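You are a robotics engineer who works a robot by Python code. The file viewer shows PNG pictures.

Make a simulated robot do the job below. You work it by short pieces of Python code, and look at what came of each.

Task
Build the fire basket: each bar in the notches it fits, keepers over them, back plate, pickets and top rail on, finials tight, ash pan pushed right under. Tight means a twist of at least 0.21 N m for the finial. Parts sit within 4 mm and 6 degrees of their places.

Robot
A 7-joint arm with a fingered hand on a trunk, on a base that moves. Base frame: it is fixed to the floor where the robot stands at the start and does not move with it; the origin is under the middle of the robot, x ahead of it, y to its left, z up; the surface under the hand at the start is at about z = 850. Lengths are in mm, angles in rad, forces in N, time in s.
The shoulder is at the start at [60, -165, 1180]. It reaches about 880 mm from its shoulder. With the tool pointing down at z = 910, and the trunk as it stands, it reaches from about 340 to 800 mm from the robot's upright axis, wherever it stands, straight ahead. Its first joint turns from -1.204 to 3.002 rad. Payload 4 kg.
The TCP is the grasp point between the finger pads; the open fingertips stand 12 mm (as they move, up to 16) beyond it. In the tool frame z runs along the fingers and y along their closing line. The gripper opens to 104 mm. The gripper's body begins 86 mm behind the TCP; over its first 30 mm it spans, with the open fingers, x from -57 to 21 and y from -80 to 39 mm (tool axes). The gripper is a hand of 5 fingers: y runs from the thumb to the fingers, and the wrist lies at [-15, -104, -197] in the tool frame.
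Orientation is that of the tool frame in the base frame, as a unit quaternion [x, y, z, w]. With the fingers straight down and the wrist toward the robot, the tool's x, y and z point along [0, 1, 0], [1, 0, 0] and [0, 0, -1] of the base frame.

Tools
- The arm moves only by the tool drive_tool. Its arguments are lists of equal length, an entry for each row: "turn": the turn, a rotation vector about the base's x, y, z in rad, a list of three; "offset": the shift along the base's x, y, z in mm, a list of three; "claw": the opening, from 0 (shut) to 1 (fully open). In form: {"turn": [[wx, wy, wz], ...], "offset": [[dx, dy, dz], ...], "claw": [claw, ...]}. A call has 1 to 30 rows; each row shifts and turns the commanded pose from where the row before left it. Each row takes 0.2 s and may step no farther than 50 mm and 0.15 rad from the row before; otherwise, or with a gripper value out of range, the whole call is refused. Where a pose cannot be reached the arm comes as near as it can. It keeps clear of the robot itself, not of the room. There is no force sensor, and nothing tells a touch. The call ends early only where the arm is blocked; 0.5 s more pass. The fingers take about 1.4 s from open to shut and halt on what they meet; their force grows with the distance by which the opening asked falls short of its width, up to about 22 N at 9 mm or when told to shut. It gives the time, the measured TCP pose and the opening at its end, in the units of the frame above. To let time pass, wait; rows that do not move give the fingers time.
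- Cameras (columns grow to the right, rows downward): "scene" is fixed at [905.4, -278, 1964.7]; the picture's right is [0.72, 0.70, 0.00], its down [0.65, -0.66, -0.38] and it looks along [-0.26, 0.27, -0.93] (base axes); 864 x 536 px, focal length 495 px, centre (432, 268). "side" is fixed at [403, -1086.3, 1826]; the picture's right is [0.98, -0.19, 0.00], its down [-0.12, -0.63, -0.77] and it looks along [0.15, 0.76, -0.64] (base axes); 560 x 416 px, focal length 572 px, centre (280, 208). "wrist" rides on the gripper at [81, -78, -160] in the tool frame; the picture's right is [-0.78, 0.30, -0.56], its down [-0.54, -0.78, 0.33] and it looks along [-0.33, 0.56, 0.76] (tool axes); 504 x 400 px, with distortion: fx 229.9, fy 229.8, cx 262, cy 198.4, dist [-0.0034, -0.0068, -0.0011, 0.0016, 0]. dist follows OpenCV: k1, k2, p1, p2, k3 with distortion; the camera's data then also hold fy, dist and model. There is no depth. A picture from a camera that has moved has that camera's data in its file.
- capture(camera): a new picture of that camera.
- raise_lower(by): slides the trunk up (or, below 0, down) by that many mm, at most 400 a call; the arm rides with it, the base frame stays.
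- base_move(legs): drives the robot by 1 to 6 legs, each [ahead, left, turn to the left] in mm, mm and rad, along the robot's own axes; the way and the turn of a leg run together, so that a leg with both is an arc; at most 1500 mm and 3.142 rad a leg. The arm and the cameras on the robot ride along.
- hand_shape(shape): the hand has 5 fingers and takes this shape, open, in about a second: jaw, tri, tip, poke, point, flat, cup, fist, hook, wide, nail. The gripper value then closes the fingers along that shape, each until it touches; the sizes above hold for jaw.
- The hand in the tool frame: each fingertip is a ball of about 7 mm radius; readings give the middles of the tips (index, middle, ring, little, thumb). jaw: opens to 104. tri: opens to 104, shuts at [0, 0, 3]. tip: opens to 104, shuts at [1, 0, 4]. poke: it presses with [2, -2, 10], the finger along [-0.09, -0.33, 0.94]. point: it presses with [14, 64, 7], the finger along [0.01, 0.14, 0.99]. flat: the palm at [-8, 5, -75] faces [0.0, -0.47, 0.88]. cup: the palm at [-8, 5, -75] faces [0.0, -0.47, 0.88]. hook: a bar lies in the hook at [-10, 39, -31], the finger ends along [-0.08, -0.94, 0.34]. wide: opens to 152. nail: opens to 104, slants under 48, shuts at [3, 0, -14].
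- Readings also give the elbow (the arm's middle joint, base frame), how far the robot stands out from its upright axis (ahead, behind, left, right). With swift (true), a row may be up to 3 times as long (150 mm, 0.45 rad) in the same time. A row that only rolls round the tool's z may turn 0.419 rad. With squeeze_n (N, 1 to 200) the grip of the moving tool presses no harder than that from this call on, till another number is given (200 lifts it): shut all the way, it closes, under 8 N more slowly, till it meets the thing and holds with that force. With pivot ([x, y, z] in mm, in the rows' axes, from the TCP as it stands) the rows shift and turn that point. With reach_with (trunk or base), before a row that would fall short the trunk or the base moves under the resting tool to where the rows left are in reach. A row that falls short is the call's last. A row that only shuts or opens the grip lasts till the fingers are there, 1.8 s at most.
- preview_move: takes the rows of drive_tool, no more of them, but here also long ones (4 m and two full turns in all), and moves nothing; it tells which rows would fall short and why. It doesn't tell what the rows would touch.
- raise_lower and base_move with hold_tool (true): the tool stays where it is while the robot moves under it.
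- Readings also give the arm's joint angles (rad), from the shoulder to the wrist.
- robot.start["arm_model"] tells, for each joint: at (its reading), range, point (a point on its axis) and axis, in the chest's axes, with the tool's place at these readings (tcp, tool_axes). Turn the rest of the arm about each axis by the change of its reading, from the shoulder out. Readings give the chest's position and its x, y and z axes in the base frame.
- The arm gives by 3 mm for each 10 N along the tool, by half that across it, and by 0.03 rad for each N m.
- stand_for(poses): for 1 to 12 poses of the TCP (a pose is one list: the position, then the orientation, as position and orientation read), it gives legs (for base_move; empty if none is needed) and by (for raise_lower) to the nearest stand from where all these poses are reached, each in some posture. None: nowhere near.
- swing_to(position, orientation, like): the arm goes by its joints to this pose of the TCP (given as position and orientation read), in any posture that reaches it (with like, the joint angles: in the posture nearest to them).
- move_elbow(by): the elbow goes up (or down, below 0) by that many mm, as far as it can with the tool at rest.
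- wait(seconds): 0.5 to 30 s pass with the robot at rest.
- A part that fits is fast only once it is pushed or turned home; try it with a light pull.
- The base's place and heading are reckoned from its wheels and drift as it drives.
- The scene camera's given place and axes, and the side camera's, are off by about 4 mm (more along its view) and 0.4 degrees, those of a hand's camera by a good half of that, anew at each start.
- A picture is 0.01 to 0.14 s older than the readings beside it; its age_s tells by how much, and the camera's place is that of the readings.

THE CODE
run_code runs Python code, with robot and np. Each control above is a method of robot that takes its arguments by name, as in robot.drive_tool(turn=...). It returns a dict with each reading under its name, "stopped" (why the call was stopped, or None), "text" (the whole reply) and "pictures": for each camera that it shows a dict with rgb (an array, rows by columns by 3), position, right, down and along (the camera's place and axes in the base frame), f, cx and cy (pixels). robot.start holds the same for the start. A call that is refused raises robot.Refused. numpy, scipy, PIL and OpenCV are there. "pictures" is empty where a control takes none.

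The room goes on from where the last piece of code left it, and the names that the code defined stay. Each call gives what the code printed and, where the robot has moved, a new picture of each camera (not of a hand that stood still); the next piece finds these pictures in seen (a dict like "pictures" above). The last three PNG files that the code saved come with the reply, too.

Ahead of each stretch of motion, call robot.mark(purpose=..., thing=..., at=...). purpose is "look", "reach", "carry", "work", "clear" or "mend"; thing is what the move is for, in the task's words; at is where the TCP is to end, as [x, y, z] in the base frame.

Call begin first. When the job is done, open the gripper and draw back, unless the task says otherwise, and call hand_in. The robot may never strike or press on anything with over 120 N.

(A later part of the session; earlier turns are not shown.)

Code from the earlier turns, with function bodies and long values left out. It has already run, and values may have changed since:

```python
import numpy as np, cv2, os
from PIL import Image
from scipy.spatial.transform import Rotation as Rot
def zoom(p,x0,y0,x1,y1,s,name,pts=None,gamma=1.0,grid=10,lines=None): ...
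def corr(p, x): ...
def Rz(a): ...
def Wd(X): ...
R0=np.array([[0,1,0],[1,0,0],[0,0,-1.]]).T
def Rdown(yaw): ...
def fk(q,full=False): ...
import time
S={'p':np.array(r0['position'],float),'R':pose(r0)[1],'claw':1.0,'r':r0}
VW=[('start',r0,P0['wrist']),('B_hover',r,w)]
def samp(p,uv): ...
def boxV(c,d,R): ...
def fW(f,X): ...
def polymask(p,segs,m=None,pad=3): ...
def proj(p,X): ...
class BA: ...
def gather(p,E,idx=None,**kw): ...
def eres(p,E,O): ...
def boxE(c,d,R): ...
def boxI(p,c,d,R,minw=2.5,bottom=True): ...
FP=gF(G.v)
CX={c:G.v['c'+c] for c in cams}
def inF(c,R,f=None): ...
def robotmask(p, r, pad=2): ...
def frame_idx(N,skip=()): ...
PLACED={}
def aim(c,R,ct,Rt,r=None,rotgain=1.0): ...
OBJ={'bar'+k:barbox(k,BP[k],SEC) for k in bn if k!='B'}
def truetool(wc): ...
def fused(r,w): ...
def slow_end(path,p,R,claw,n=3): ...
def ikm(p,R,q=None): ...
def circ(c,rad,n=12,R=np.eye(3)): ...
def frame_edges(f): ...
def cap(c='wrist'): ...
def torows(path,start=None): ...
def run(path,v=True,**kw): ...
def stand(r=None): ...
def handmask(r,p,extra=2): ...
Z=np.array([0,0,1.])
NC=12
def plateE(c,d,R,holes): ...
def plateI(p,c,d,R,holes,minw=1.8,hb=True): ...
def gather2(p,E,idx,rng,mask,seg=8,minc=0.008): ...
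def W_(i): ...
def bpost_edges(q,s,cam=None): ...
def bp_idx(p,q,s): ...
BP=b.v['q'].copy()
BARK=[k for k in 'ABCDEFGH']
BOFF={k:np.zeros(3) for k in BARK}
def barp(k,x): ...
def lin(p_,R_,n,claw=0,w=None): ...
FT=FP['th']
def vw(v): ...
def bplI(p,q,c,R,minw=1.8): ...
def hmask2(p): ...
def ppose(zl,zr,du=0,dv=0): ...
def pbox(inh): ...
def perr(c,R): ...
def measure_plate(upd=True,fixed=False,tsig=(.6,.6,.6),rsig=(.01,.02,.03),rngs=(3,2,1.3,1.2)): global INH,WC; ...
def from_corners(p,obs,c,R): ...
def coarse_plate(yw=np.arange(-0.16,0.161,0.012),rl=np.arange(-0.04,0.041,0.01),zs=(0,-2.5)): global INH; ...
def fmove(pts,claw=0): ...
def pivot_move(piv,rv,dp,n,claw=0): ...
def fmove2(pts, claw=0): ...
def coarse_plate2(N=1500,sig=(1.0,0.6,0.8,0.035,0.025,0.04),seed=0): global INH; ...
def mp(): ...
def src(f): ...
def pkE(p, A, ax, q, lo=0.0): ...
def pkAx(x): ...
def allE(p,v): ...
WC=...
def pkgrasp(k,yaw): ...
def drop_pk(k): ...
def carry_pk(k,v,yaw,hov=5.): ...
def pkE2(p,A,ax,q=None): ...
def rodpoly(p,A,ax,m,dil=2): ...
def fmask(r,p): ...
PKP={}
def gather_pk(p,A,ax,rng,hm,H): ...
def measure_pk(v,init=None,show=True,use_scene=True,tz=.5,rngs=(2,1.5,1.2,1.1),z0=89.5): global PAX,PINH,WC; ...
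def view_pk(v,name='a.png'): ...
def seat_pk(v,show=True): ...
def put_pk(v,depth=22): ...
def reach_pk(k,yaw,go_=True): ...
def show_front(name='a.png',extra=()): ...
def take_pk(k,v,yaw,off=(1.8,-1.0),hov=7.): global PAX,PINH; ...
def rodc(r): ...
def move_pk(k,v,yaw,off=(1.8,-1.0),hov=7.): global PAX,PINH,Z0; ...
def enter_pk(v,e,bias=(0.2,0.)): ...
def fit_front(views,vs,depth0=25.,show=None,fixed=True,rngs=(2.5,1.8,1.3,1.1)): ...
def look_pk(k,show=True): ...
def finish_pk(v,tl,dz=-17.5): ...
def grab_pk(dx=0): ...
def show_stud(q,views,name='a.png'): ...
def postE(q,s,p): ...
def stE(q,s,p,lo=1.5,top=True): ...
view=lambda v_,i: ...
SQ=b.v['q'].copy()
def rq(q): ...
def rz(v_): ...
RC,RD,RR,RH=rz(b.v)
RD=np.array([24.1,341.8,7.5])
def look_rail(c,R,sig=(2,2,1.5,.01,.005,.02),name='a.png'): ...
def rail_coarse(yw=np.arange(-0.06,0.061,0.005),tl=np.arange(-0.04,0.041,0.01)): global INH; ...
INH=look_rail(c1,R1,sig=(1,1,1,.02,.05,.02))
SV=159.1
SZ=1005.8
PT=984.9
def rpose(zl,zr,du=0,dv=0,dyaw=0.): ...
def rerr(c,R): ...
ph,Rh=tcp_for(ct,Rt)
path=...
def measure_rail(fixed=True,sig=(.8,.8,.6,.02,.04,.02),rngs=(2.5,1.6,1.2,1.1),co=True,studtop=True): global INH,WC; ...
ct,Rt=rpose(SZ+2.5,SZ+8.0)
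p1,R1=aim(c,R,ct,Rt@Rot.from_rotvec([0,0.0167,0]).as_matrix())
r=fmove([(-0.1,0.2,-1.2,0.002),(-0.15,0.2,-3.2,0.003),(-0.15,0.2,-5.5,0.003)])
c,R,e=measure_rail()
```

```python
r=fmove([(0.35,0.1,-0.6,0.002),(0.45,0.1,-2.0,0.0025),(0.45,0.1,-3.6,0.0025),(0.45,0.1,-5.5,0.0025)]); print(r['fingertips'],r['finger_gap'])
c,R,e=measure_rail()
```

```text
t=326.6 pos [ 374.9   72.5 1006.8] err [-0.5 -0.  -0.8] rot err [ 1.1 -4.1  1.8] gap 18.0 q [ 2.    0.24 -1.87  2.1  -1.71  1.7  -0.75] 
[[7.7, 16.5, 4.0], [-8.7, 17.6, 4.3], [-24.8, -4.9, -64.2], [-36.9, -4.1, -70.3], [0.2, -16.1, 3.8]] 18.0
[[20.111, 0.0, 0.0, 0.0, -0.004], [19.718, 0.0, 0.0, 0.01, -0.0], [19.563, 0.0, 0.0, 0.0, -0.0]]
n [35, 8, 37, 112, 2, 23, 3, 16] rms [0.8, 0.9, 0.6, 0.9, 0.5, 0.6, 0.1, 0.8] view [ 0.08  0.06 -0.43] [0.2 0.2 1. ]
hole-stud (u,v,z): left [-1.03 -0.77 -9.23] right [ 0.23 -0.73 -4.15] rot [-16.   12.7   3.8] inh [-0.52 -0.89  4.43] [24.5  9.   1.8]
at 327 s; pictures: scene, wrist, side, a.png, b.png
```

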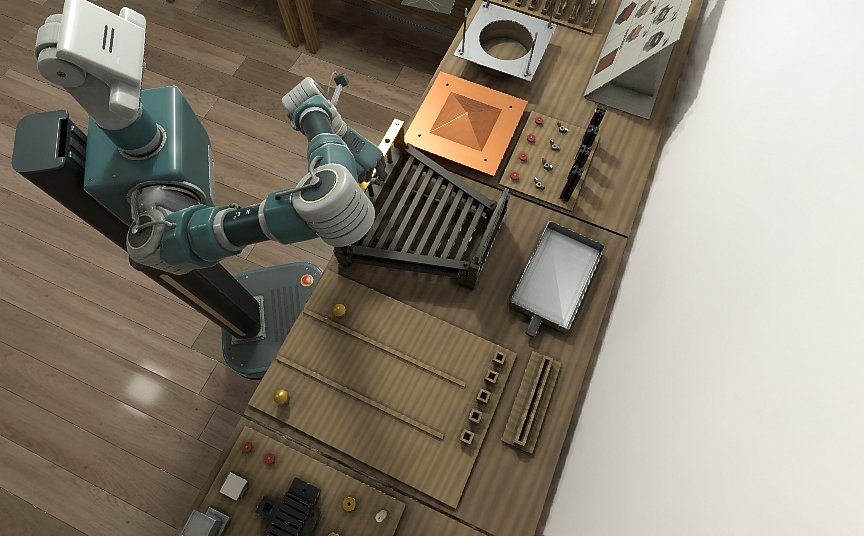

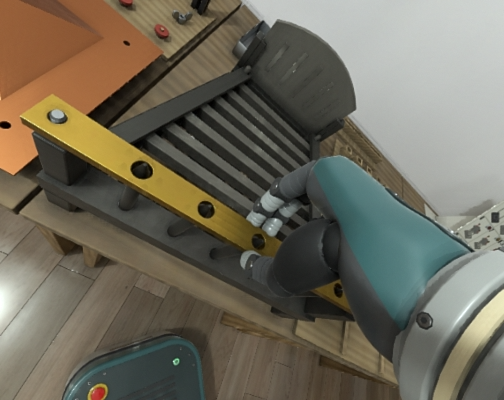

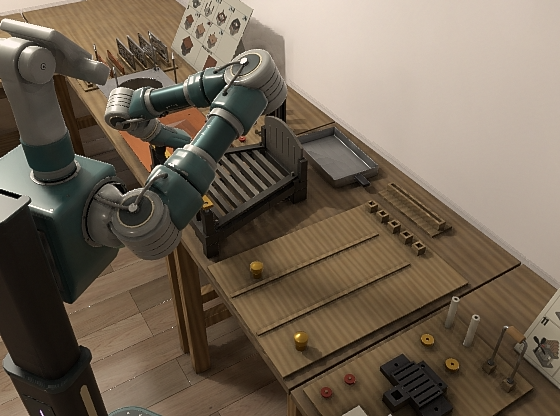

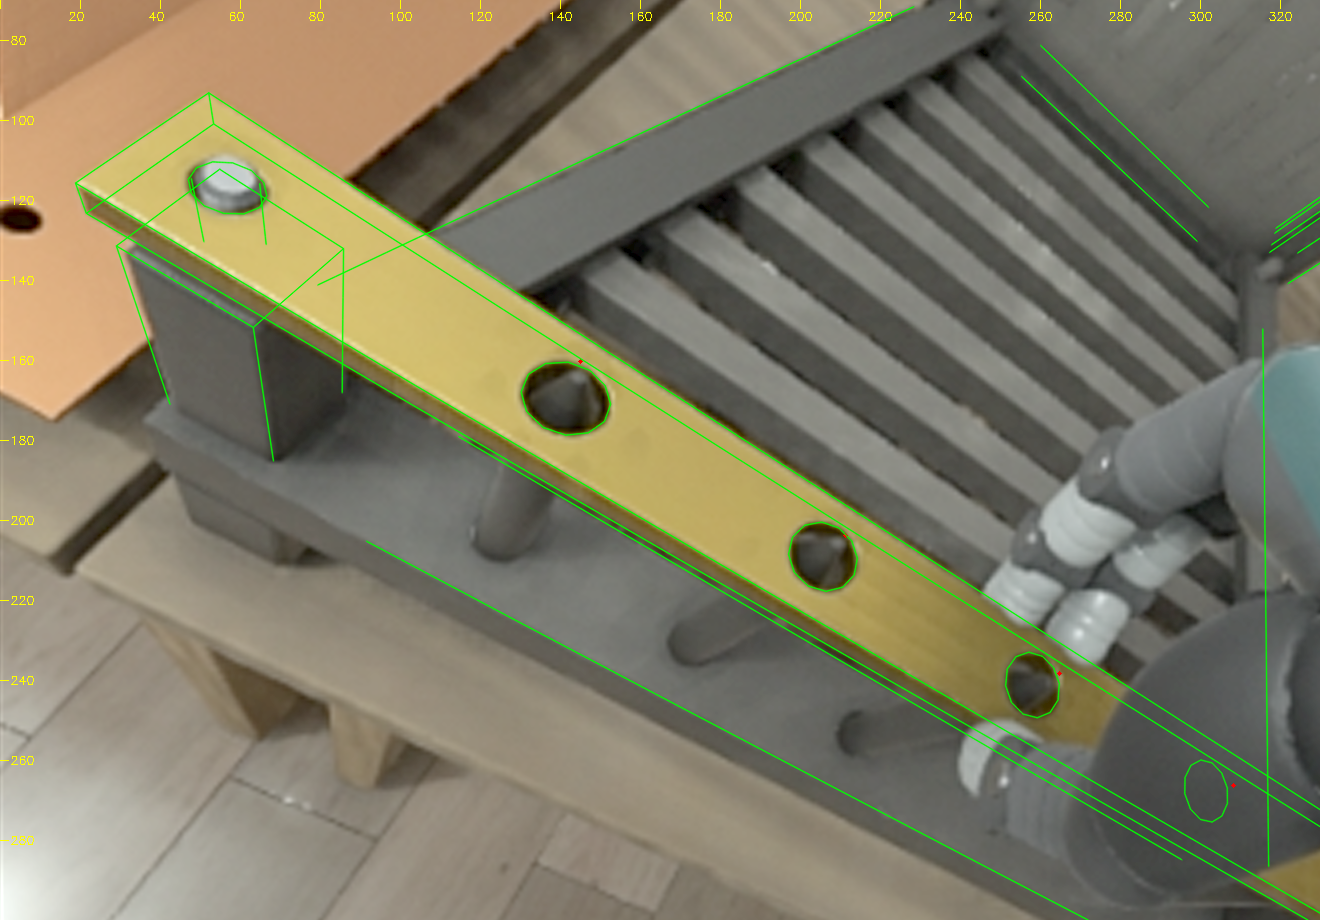

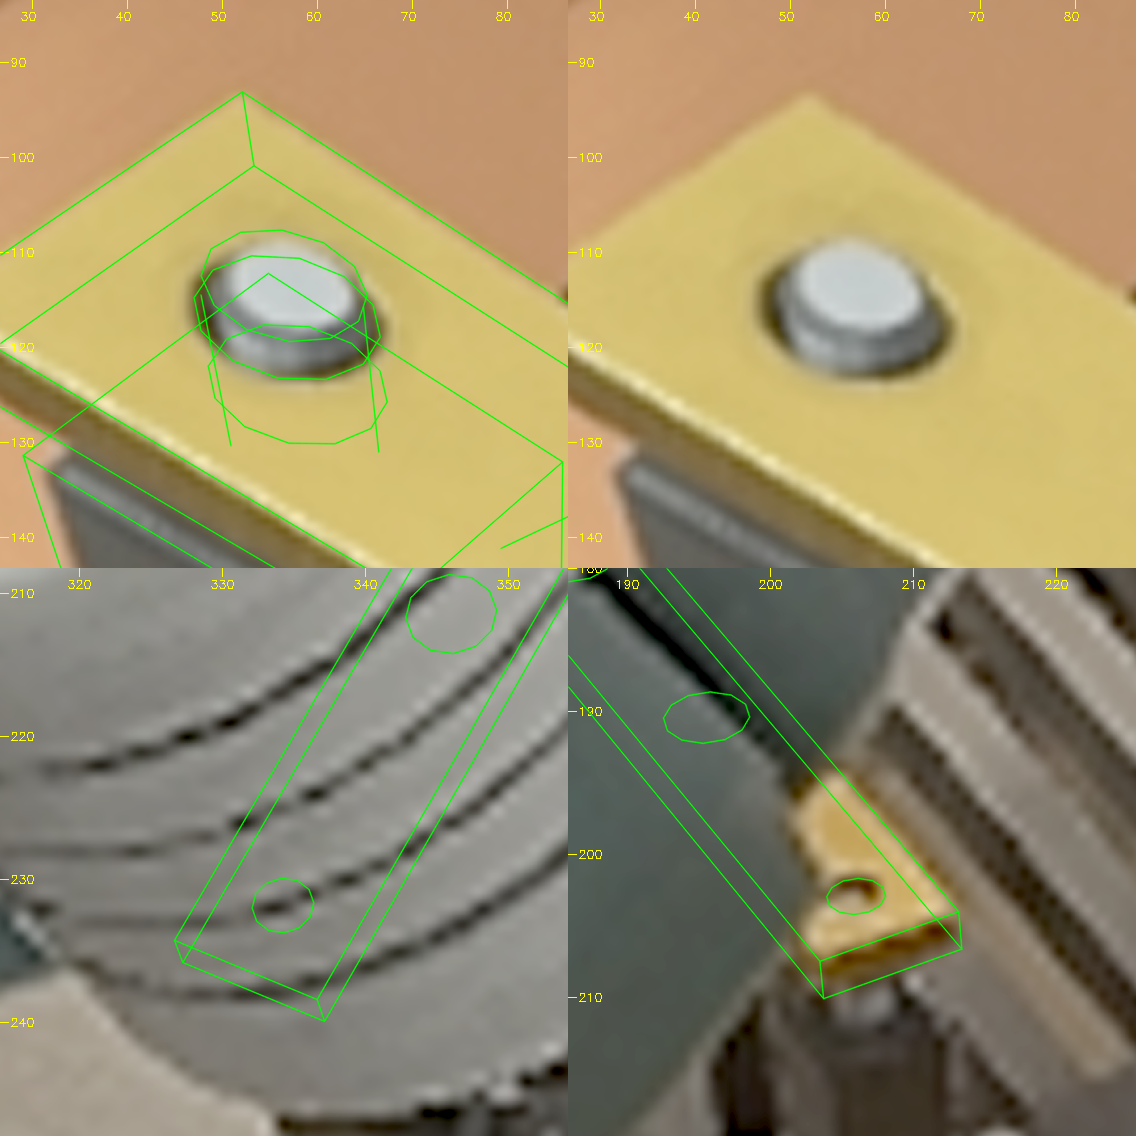

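```python
r=fmove2([(0.1,0.2,-3,0,0,0.004),(0.2,0.4,-8,0,0,0.010),(0.2,0.4,-12.5,0,0,0.014),(0.2,0.4,-15.2,0,0,0.015)]); print(r['fingertips'],r['finger_gap'])
c,R,e=measure_rail()
```

```text
t=327.7 pos [374.4  74.3 993.8] err [-1.   1.3  1.4] rot err [-6.1  0.5  4.4] gap 17.8 q [ 1.97  0.24 -1.89  2.11 -1.75  1.69 -0.73] 
[[7.7, 16.5, 4.0], [-8.8, 16.1, 3.7], [-24.8, -4.9, -64.2], [-36.9, -4.1, -70.3], [0.2, -16.1, 3.8]] 17.8
[[18.019, 0.0, 0.0, 0.01, -0.0], [17.755, 0.0, 0.0, 0.01, -0.004], [17.733, 0.0, 0.0, 0.0, -0.008]]
n [36, 7, 38, 107, 2, 23, 4, 15] rms [0.7, 1.0, 0.6, 1.0, 0.5, 0.6, 0.3, 1.0] view [0.72 0.6  0.28] [-1.2  1.6  2.2]
hole-stud (u,v,z): left [ -0.94  -0.51 -20.53] right [ -0.27  -0.51 -20.69] rot [0.5 1.3 2.1] inh [-0.64 -1.    4.31] [32.1 -7.3 -0.7]
at 328 s; pictures: scene, wrist, side, a.png, b.png
```

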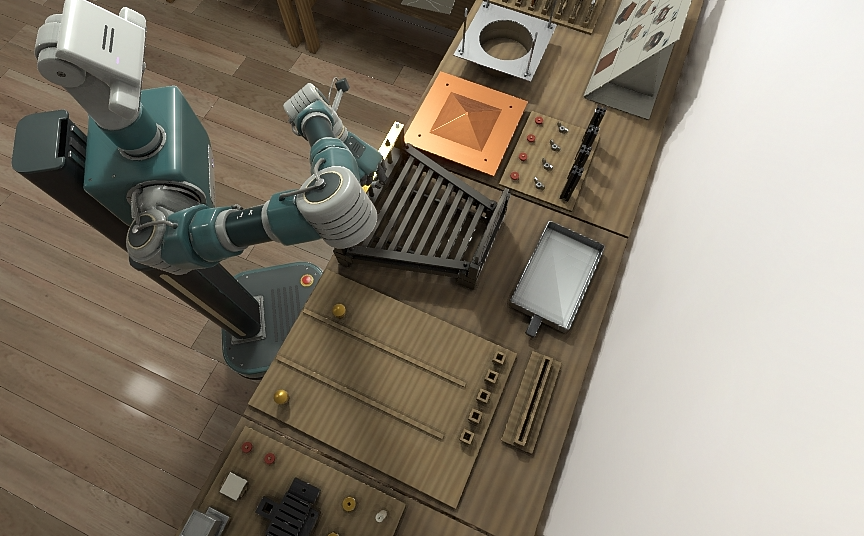

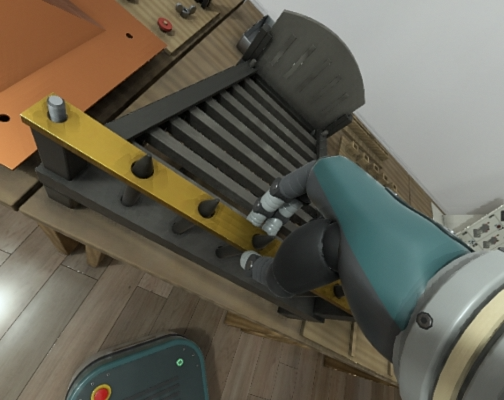

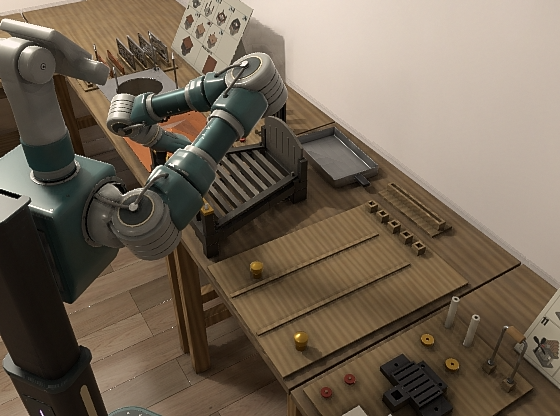

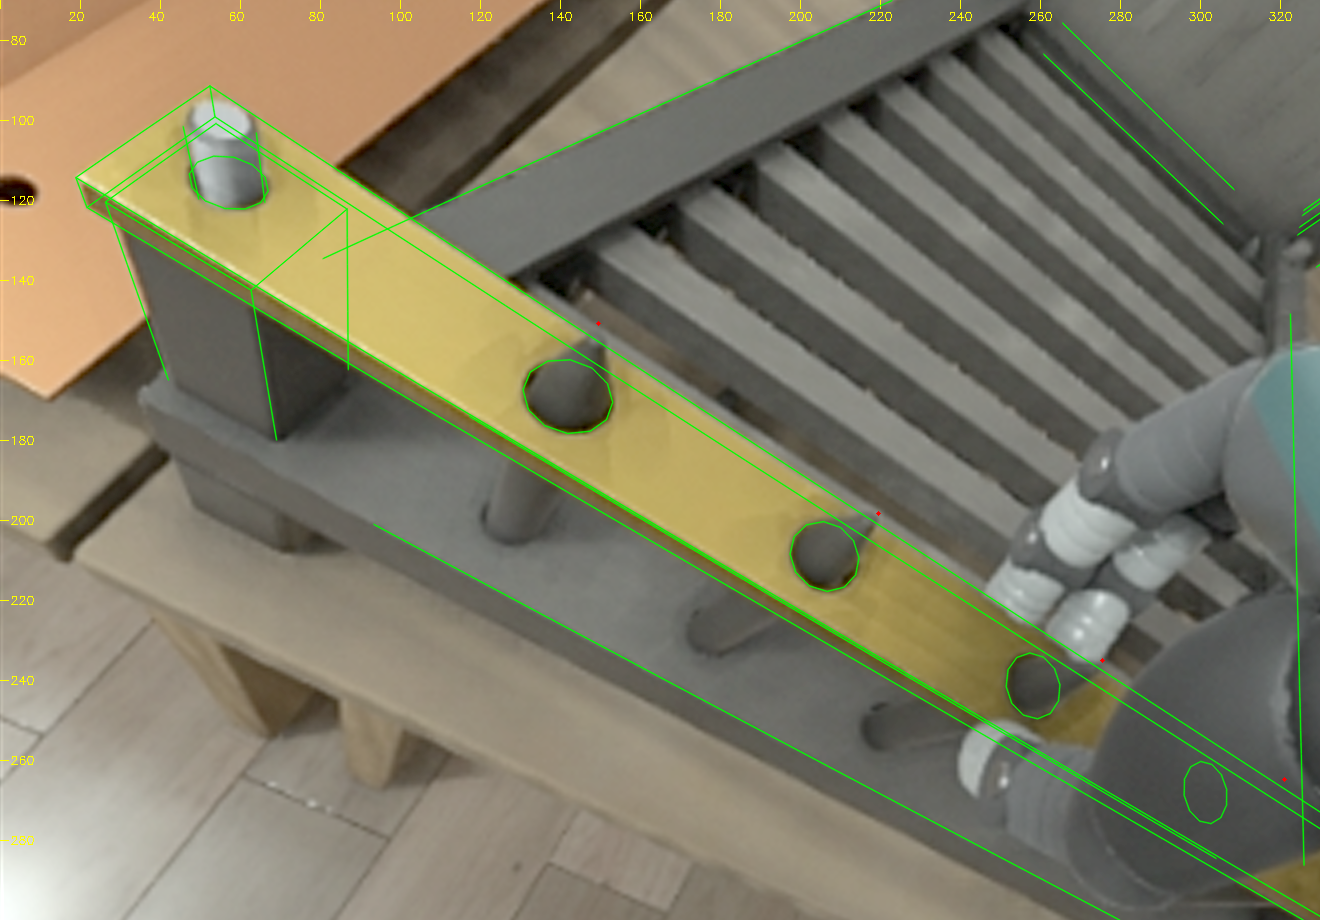

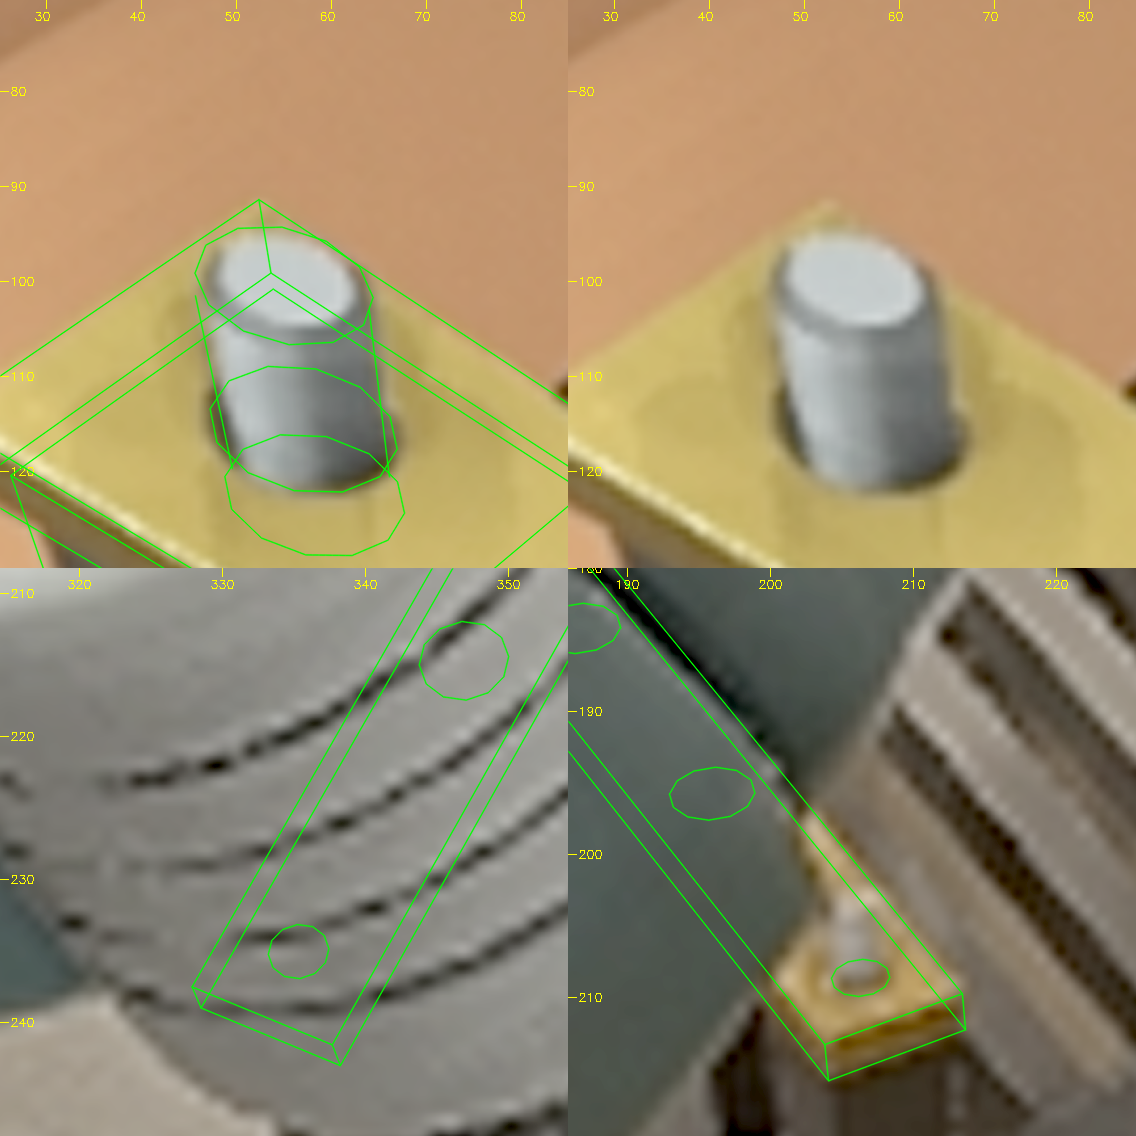

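```python
PLACED['rail']=(fW(FP,[0,0,PT+3.9]),RD,Rz(FT))
for v in list(PKP): put_pk(v,26)
print([k for k in OBJ])
for nm,X in (('f1',Wd([436.7,-343.4,880])),('f2',Wd([418,-564.7,880]))):
    out=[]
    for i in range(len(VW)):
        w=W_(i); d=(X-w['position'])@w['along']
        if d<20: continue
        u,v=proj(w,X)[0]
        if 15<u<489 and 15<v<385 and not handmask(VW[i][1],w)[int(v),int(u)] and np.linalg.norm(X-w['position'])<400 and np.hypot(u-262,v-198)<300: out.append((i,VW[i][0],round(np.linalg.norm(X-w['position'])),round(u),round(v),round(np.degrees(np.arcsin((w['position']-X)[2]/np.linalg.norm(X-w['position']))))))
    print(nm,out)
```

```text
['fin1', 'fin2', 'pan', 'roof', 'columns', 'sock1', 'sock2', 'sock3', 'sock4', 'sock5', 'wall', 'pstand']
f1 [(1, 'B_hover', 225, 181, 178, 61), (2, 'B_down', 196, 189, 162, 56), (3, 'B_grip', 196, 189, 162, 56), (15, 'g', 220, 195, 124, 48), (40, 'keep1', 178, 60, 277, 82), (41, 'keep1', 157, 53, 276, 82), (42, 'keep1', 154, 51, 277, 82), (54, 'keep2', 186, 99, 217, 74), (55, 'keep2', 160, 96, 205, 72), (56, 'keep2', 160, 95, 204, 72)]
f2 [(1, 'B_hover', 312, 339, 292, 39), (54, 'keep2', 265, 325, 352, 42), (55, 'keep2', 247, 349, 359, 38), (56, 'keep2', 246, 349, 359, 38)]
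at 328 s; pictures: none, as the robot has not moved
```

```python
ims=[]
F1=Wd([436.7,-343.4,880]); F2=Wd([418,-564.7,880])
for i,X in ((2,F1),(15,F1),(42,F1),(56,F1),(54,F2),(56,F2)):
    w=W_(i); u,v=proj(w,X)[0]; zoom(w,u-40,v-40,u+40,v+40,5.2,'a.png',gamma=0.6,grid=10); ims.append(np.array(Image.open('a.png'))[:410,:410])
sd=corr(cap('side')[0],CX['side']); sc=corr(cap('scene')[0],CX['scene'])
for q,X in ((sd,F1),(sd,F2),(sc,F2)):
    u,v=proj(q,X)[0]; zoom(q,u-16,v-16,u+16,v+16,13,'a.png',gamma=0.6,grid=10); ims.append(np.array(Image.open('a.png'))[:410,:410])
Image.fromarray(np.vstack([np.hstack(ims[j:j+3]) for j in range(0,9,3)])).save('a.png')
```

```text
at 328 s; pictures: a.png
```

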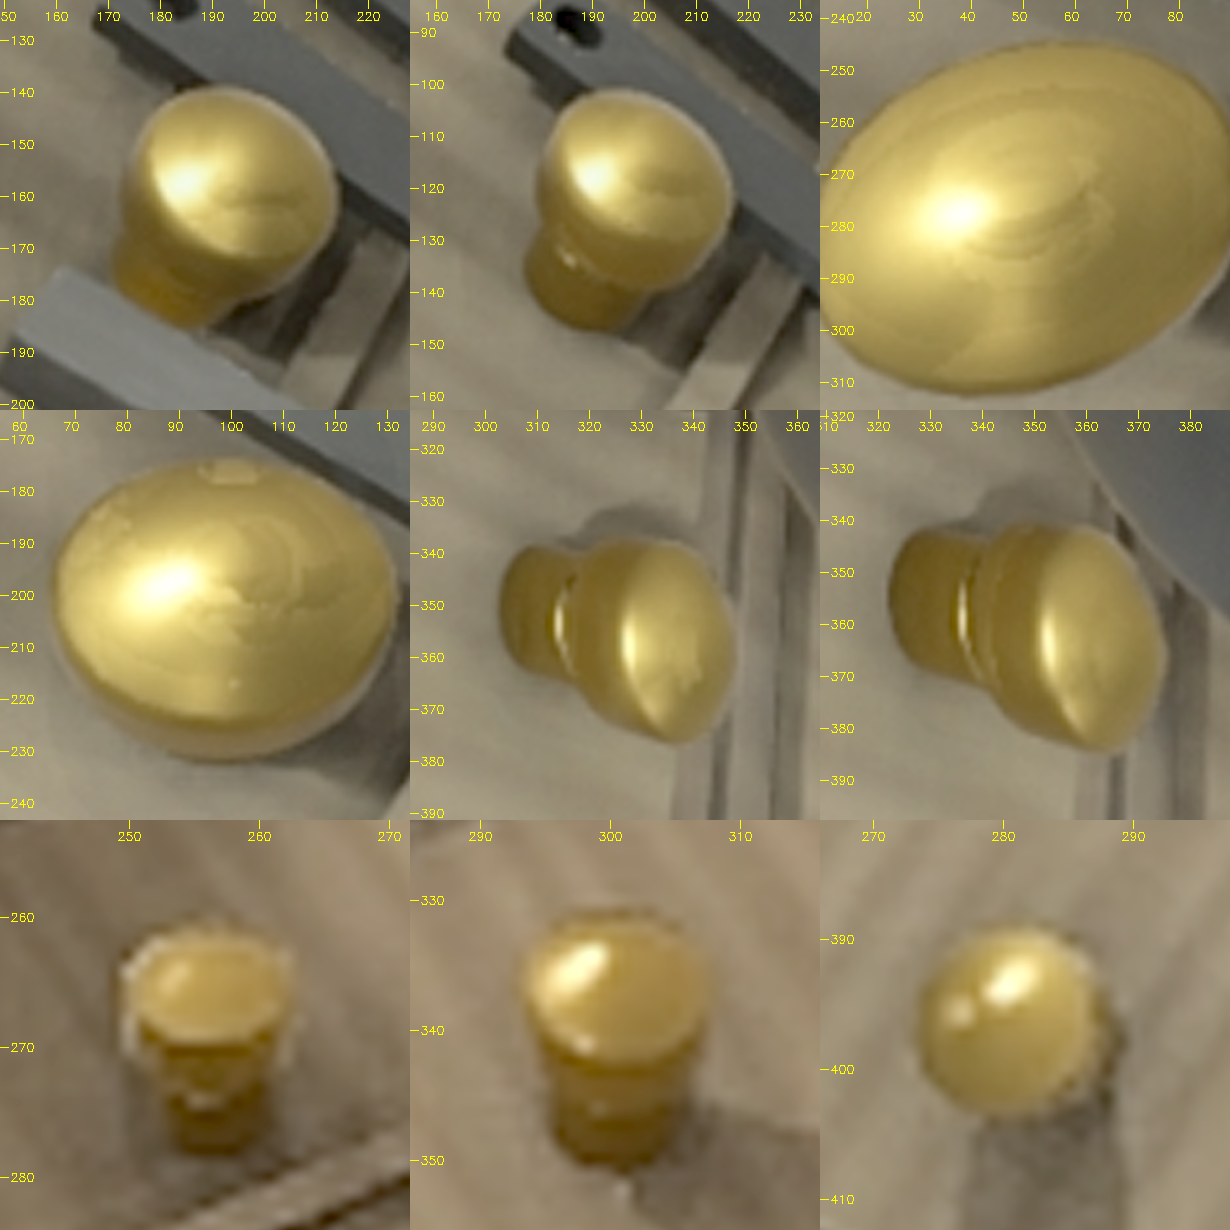

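```python
def fin_prof(q):
    r0,h0,r1,z1,r2,z2,r3,z3,z4=q
    return [(r0,0),(r0,h0)],[(r0*0.7,h0),(r1,z1),(r2,z2),(r3,z3),(0.5,z4)]
AN=np.linspace(0,2*np.pi,40,endpoint=False); CS=np.c_[np.cos(AN),np.sin(AN),0*AN]
from scipy.spatial import ConvexHull
def frameof(ax):
    x=np.cross([0,1,0.],ax); x/=np.linalg.norm(x); return np.c_[x,np.cross(ax,x),ax]
def fin_hulls(p,B,ax,q):
    Rf=frameof(ax); out=[]
    for pr in fin_prof(q):
        X=np.concatenate([CS*r_+[0,0,z] for r_,z in pr])@Rf.T+B; out.append(ConvexHull(proj(p,X)))
    return out
def fin_sd(p,B,ax,q,uv):
    return np.min([(uv@h.equations[:,:2].T+h.equations[:,2]).max(1) for h in fin_hulls(p,B,ax,q)],0)
def fin_outline(p,B,ax,q,step=2.5):
    H=fin_hulls(p,B,ax,q); P_=[];N_=[];K=[]
    for j,h in enumerate(H):
        V=h.points[h.vertices]; V=np.r_[V,V[:1]]; s=np.r_[0,np.cumsum(np.linalg.norm(np.diff(V,axis=0),axis=1))]; t=np.arange(0,s[-1],step)
        f=lambda t:np.c_[np.interp(t%s[-1],s,V[:,0]),np.interp(t%s[-1],s,V[:,1])]; pts=f(t); d=f(t+.8)-f(t-.8); d/=np.linalg.norm(d,axis=1)[:,None]; n=np.c_[d[:,1],-d[:,0]]
        o=H[1-j]; keep=(pts@o.equations[:,:2].T+o.equations[:,2]).max(1)>0.8; P_.append(pts[keep]); N_.append(n[keep]); K+=[j]*keep.sum()
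    return np.concatenate(P_),np.concatenate(N_),np.array(K)
def fin_obs(p,B,ax,q,rng,mask=None,step=2.5,minc=0.012):
    P_,N_,K=fin_outline(p,B,ax,q,step); ss=np.arange(-rng-1,rng+1.01,0.25); out=[]; H,Wi=p['rgb'].shape[:2]
    for c_,n,k in zip(P_,N_,K):
        if c_.min()<5 or c_[0]>Wi-6 or c_[1]>H-6 or (mask is not None and mask[int(round(c_[1])),int(round(c_[0]))]): continue
        t=np.array([-n[1],n[0]]); pr=samp(p,c_+ss[None,:,None]*n+np.array([-1,0,1])[:,None,None]*t).mean(0); g=pr[4:]-pr[:-4]; sg=ss[2:-2]; gm=np.linalg.norm(g,axis=1)/np.sqrt(3)
        pk=[j for j in range(1,len(gm)-1) if gm[j]>=gm[j-1] and gm[j]>gm[j+1] and gm[j]>minc and abs(sg[j])<=rng]
        if not pk: continue
        j=max(pk,key=lambda j:gm[j]*np.exp(-0.5*(sg[j]/(rng*0.9))**2)); lo,hi=max(j-2,0),min(j+3,len(gm)); ww=np.maximum(gm[lo:hi]-0.6*gm[j],0); out.append(np.r_[c_+n*(ww*sg[lo:hi]).sum()/ww.sum(),k])
    return np.array(out).reshape(-1,3)
def draw_fin(p,B,ax,q,half=40,s=5.2,name='a.png',lines=None,gamma=0.6,on=True):
    u,v=proj(p,B+ax*18)[0]; zoom(p,u-half,v-half,u+half,v+half,s,name,gamma=gamma,grid=10,lines=lines); im=np.array(Image.open(name))
    if on:
        for c_ in fin_outline(p,B,ax,q,1.2)[0]: cv2.circle(im,tuple(np.round((c_-[u-half,v-half])*s).astype(int)),1,(255,0,0),-1)
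    return im
b=BA(); b.add('q',[11,14,12.5,17,15.5,30,9,37,40],[2,3,2,3,2,3,3,3,3]); b.add('f0',[436.7,-343.4],[3,3]); b.add('f1',[418,-564.7],[3,3])
VF=[(1,0),(2,0),(15,0),(40,0),(42,0),(54,0),(56,0),(54,1),(56,1)]
for i in set(x[0] for x in VF): b.add('n%d'%i,np.zeros(6),[.7]*3+[.0015]*3)
FXV=[(sd,0),(sd,1),(sc,0),(sc,1)]
fb=lambda v_,k:Wd([*v_['f%d'%k],858.])
for rng in (4,3,2,1.5,1.2):
    O=[fin_obs(view(b.v,i),fb(b.v,k),Z,b.v['q'],rng,handmask(VW[i][1],VW[i][2])) for i,k in VF]; Of=[fin_obs(q,fb(b.v,k),Z,b.v['q'],min(rng,1.2),step=2) for q,k in FXV]
    b.solve(lambda v_:[fin_sd(view(v_,i),fb(v_,k),Z,v_['q'],o[:,:2])/0.4 for (i,k),o in zip(VF,O)]+[fin_sd(q,fb(v_,k),Z,v_['q'],o[:,:2])/0.6 for (q,k),o in zip(FXV,Of)],nfev=6)
FIQ=b.v['q'].copy(); FIN=[fb(b.v,0),fb(b.v,1)]; print(FIQ.round(2),b.sd['q'].round(2),b.v['f0'].round(2),b.v['f1'].round(2),b.sd['f0'].round(2),b.sd['f1'].round(2))
ims=[draw_fin(view(b.v,i),FIN[k],Z,FIQ)[:410,:410] for i,k in ((2,0),(15,0),(42,0),(56,0),(54,1),(56,1))]+[draw_fin(q,FIN[k],Z,FIQ,16,13)[:410,:410] for q,k in (FXV[0],FXV[1],FXV[3])]
Image.fromarray(np.vstack([np.hstack(ims[j:j+3]) for j in range(0,9,3)])).save('a.png')
```

```text
[10.76 14.01 14.76 21.66 14.43 34.19  8.95 38.7  40.  ] [0.06 3.   0.04 0.23 0.04 0.17 1.52 1.15 3.  ] [ 436.63 -344.88] [ 416.96 -565.54] [0.2  0.21] [0.23 0.26]
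at 328 s; pictures: a.png
```

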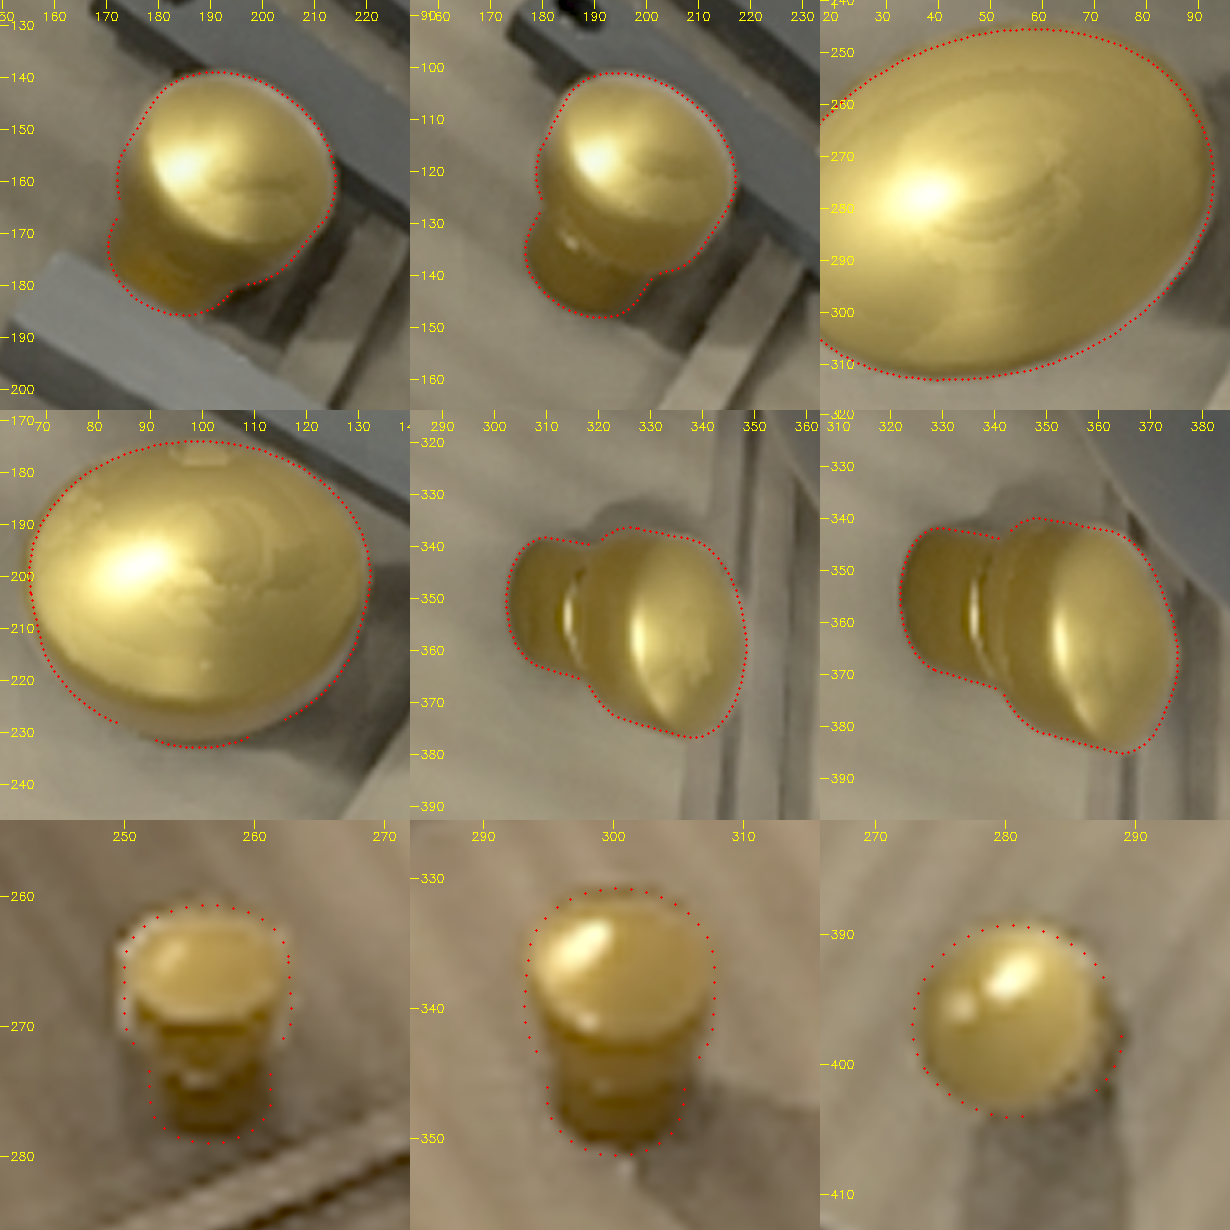

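```python
PTOP=984.9
am=robot.start['arm_model']; print(am)
```

```text
{'at': [1.52542, 0.73967, -0.97721, 2.02982, -1.9895, 1.85022, -2.0635], 'range': [[-1.15192, 2.96706], [-0.40143, 2.56563], [-2.56563, 2.56563], [0.03491, 2.51327], [-2.86234, 2.86234], [-2.00713, 2.00713], [-3.00197, 3.00197]], 'point': [[57.0, -92.1, 0.3], [57.0, -162.1, 0.5], [132.2, -230.9, -2.6], [319.5, -379.0, 0.9], [357.9, -298.8, 55.4], [400.3, -114.1, 162.4], [433.6, -114.2, 118.6]], 'axis': [[0.0, -1.0, 0.0025], [-0.0429, -0.0025, -0.9991], [0.738, -0.6742, -0.03], [-0.3411, -0.411, 0.8454], [0.195, 0.8488, 0.4914], [-0.7014, 0.4709, -0.535], [0.6052, -0.0031, -0.7961]], 'slides': [False, False, False, False, False, False, False], 'tcp': [505.6, -99.8, -34.5], 'tool_axes': [[0.0, 1.0, -0.0038], [1.0, 0.0, 0.0042], [0.0042, -0.0038, -1.0]]}
at 328 s; pictures: none, as the robot has not moved
```

```python
q0=np.array(am['at']); PT=np.array(am['point'])
r=S['r']; pp,RR_=fk(np.array(r['joint angles'])); Cx=np.array(r['chest axes']).T
print(Cx@pp+r['chest position'],r['raw'][0], r["joints allow a turn about the tool's z of"])
def sweep(pc,q_start=None,yaws=np.arange(-3.3,3.31,0.3)):
    # pc: TCP in chest axes; margins for each yaw (chest axes)
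    out={}; i0=int(np.argmin(np.abs(yaws)))
    def one(y,q):
        R=Rdown(y); pw=pc+R@[-15,-104,-197]; d=np.linalg.norm(pw-[57,-162,0])
        if d>650 or d<250: return q,-2
        q2,m=ikm(pc,R,q); return (q2 if m>-1 else q),min(m,(650-d)/100)
    q,m=one(yaws[i0],q0 if q_start is None else q_start); out[i0]=(m,q); qs=q
    for rg in (range(i0+1,len(yaws)),range(i0-1,-1,-1)):
        q=qs; dead=False
        for i in rg:
            if dead: out[i]=(-2,q); continue
            q2,m=one(yaws[i],q)
            if m<-0.05 or np.abs(q2-q).max()>1.2: dead=True; m=-2
            q=q2; out[i]=(m,q)
    return yaws,np.array([out[i][0] for i in range(len(yaws))]),np.array([out[i][1] for i in range(len(yaws))])
def span(y,m,th=0.12):
    ok=m>th; i0=int(np.argmin(np.abs(y)))
    if not ok[i0]: return (0,0)
    a=i0;b_=i0
    while a>0 and ok[a-1]: a-=1
    while b_<len(y)-1 and ok[b_+1]: b_+=1
    return round(y[a],1),round(y[b_],1)
t0=time.time()
for zc in (1182,1300,1410):
    for d in (300,380,460):
        print(zc,d,[(ph,span(*sweep(np.array([57+d*np.cos(ph),-162+d*np.sin(ph),1024.-zc]))[:2])) for ph in (-0.8,-0.4,0,0.4)],round(time.time()-t0))
```

```text
[371.57658018  76.59209929 995.18062741] [374.2, 77.4, 993.8] [4.538, -1.745]
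1182 300 [(-0.8, (0, 0)), (-0.4, (0, 0)), (0, (0, 0)), (0.4, (0, 0))] 0
1182 380 [(-0.8, (0, 0)), (-0.4, (np.float64(-0.3), np.float64(0.3))), (0, (0, 0)), (0.4, (np.float64(-3.3), np.float64(-0.0)))] 0
1182 460 [(-0.8, (0, 0)), (-0.4, (np.float64(-2.7), np.float64(-0.0))), (0, (np.float64(-3.3), np.float64(0.6))), (0.4, (np.float64(-3.3), np.float64(0.9)))] 1
1300 300 [(-0.8, (0, 0)), (-0.4, (0, 0)), (0, (0, 0)), (0.4, (0, 0))] 1
1300 380 [(-0.8, (np.float64(-3.3), np.float64(1.5))), (-0.4, (np.float64(-3.3), np.float64(-0.0))), (0, (np.float64(-3.3), np.float64(0.6))), (0.4, (np.float64(-3.3), np.float64(1.2)))] 1
1300 460 [(-0.8, (0, 0)), (-0.4, (np.float64(-3.3), np.float64(-0.0))), (0, (np.float64(-3.3), np.float64(0.6))), (0.4, (np.float64(-3.3), np.float64(0.9)))] 2
1410 300 [(-0.8, (np.float64(-0.0), np.float64(1.5))), (-0.4, (0, 0)), (0, (0, 0)), (0.4, (0, 0))] 2
1410 380 [(-0.8, (np.float64(-0.3), np.float64(-0.0))), (-0.4, (np.float64(-0.0), np.float64(0.3))), (0, (0, 0)), (0.4, (np.float64(-3.3), np.float64(-0.0)))] 2
1410 460 [(-0.8, (np.float64(-0.0), np.float64(0.9))), (-0.4, (np.float64(-0.3), np.float64(-0.0))), (0, (np.float64(-3.3), np.float64(0.6))), (0.4, (np.float64(-3.3), np.float64(1.2)))] 3
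at 328 s; pictures: none, as the robot has not moved
```

```python
st=stand(); Rb=Rz(st[2]); ob=Wd([st[0],st[1],0])
def prev_roll(d,ph,z=1022.,y0=0.6,n=24,dy=-0.27):
    P=ob+Rb@[57+d*np.cos(ph),-162+d*np.sin(ph),0]+Z*z; ya=st[2]+ph
    path=[(P,Rdown(ya-0.9),0.3),(P,Rdown(ya+y0),0.3)]+[(P,Rdown(ya+y0+dy*(k+1)),0.3) for k in range(n)]
    return robot.preview_move(**torows(path))
x=prev_roll(450,0.0); print({k:x[k] for k in x if k not in('pictures','text')}); print(x['text'])
```

```text
{'stopped': None, 'would fall short': 'row 25, 26 (row 25: joint 3, 7 at its end (1 is at the shoulder); short by 2.0 mm and 0.14 rad; another posture of the arm reaches the last pose; with reach_with the robot looks for a place from which the rows are in reach)', 'fingertips at the last pose, as now bent (base frame)': [[563.0, 58.0, 1018.0], [579.0, 55.0, 1018.0], [591.0, 31.0, 1087.0], [603.0, 29.0, 1093.0], [564.0, 25.0, 1019.0]]}
would fall short: row 25, 26 (row 25: joint 3, 7 at its end (1 is at the shoulder); short by 2.0 mm and 0.14 rad; another posture of the arm reaches the last pose; with reach_with the robot looks for a place from which the rows are in reach)
fingertips at the last pose, as now bent (base frame): [[563.0, 58.0, 1018.0], [579.0, 55.0, 1018.0], [591.0, 31.0, 1087.0], [603.0, 29.0, 1093.0], [564.0, 25.0, 1019.0]]
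at 328 s; pictures: scene, wrist, side
```

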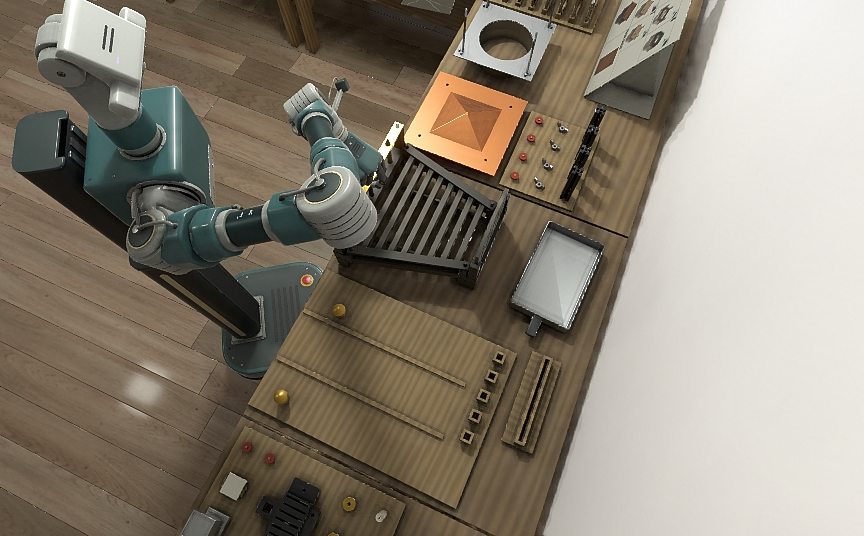

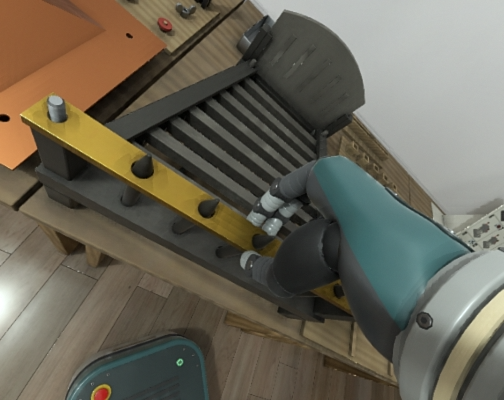

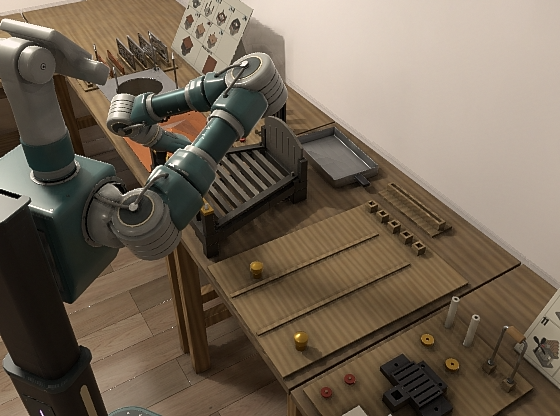

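```python
for ph in (-0.7,-0.35,0,0.35,0.7,1.0):
    for d in (380,430,480,520):
        try: x=prev_roll(d,ph); print(ph,d,str(x['would fall short'])[:150])
        except Exception as ex: print(ph,d,'ERR',str(ex)[:100])
```

```text
-0.7 380 row 1, 2, 26 (row 1: joint 3, 6 at its end (1 is at the shoulder); short by 20.0 mm and 0.052 rad; another posture of the arm reaches the last pose; w
-0.7 430 row 25, 26 (row 25: joint 7 at its end (1 is at the shoulder); short by 0.0 mm and 0.279 rad; another posture of the arm reaches the last pose; with r
-0.7 480 row 25 (row 25: joint 7 at its end (1 is at the shoulder); short by 0.0 mm and 0.209 rad; another posture of the arm reaches the last pose; with reach
-0.7 520 row 25, 26 (row 25: joint 1, 3, 7 at its end (1 is at the shoulder); short by 1.0 mm and 0.14 rad; another posture of the arm reaches the last pose; w
-0.35 380 row 24, 26 (row 24: joint 7 at its end (1 is at the shoulder); short by 0.0 mm and 0.052 rad; another posture of the arm reaches the last pose; with r
-0.35 430 row 25, 26 (row 25: joint 7 at its end (1 is at the shoulder); short by 0.0 mm and 0.262 rad; another posture of the arm reaches the last pose; with r
-0.35 480 row 25, 26 (row 25: joint 7 at its end (1 is at the shoulder); short by 0.0 mm and 0.192 rad; another posture of the arm reaches the last pose; with r
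-0.35 520 row 25, 26 (row 25: joint 7 at its end (1 is at the shoulder); short by 0.0 mm and 0.122 rad; another posture of the arm reaches the last pose; with r
0 380 row 25, 26 (row 25: joint 3, 7 at its end (1 is at the shoulder); short by 2.0 mm and 0.244 rad; another posture of the arm reaches the last pose; wit
0 430 row 25, 26 (row 25: joint 3, 7 at its end (1 is at the shoulder); short by 2.0 mm and 0.157 rad; another posture of the arm reaches the last pose; wit
0 480 row 25, 26 (row 25: joint 3, 7 at its end (1 is at the shoulder); short by 2.0 mm and 0.07 rad; another posture of the arm reaches the last pose; with
0 520 row 26 (row 26: joint 3, 7 at its end (1 is at the shoulder); short by 1.0 mm and 0.279 rad; another posture of the arm reaches the last pose; with re
0.35 380 row 25, 26 (row 25: joint 3, 7 at its end (1 is at the shoulder); short by 1.0 mm and 0.105 rad; another posture of the arm reaches the last pose; wit
0.35 430 row 26 (row 26: joint 3, 7 at its end (1 is at the shoulder); short by 2.0 mm and 0.279 rad; another posture of the arm reaches the last pose; with re
0.35 480 row 26 (row 26: joint 3, 7 at its end (1 is at the shoulder); short by 3.0 mm and 0.175 rad; another posture of the arm reaches the last pose; with re
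0.35 520 row 26 (row 26: joint 3, 7 at its end (1 is at the shoulder); short by 1.0 mm and 0.122 rad; another posture of the arm reaches the last pose; with re
0.7 380 ERR 'would fall short'
0.7 430 ERR 'would fall short'
0.7 480 ERR 'would fall short'
0.7 520 ERR 'would fall short'
1.0 380 ERR 'would fall short'
1.0 430 row 12, 13, 14, 15 (row 12: joint 2, 6 at its end (1 is at the shoulder); short by 1.0 mm and 0.192 rad; another posture of the arm reaches the last p
1.0 480 row 10, 11, 12, 13, 14, 15, 16, 17, 18, 19, 20, 21, 22, 23 (row 10: joint 2, 6 at its end (1 is at the shoulder); short by 1.0 mm and 0.105 rad; anoth
1.0 520 row 9, 10, 11, 12, 13, 14, 15, 16, 17, 18, 19, 20, 21, 22, 23, 24, 25 (row 9: joint 2 at its end (1 is at the shoulder); short by 3.0 mm and 0.07 rad;
at 328 s; pictures: scene, wrist, side
```

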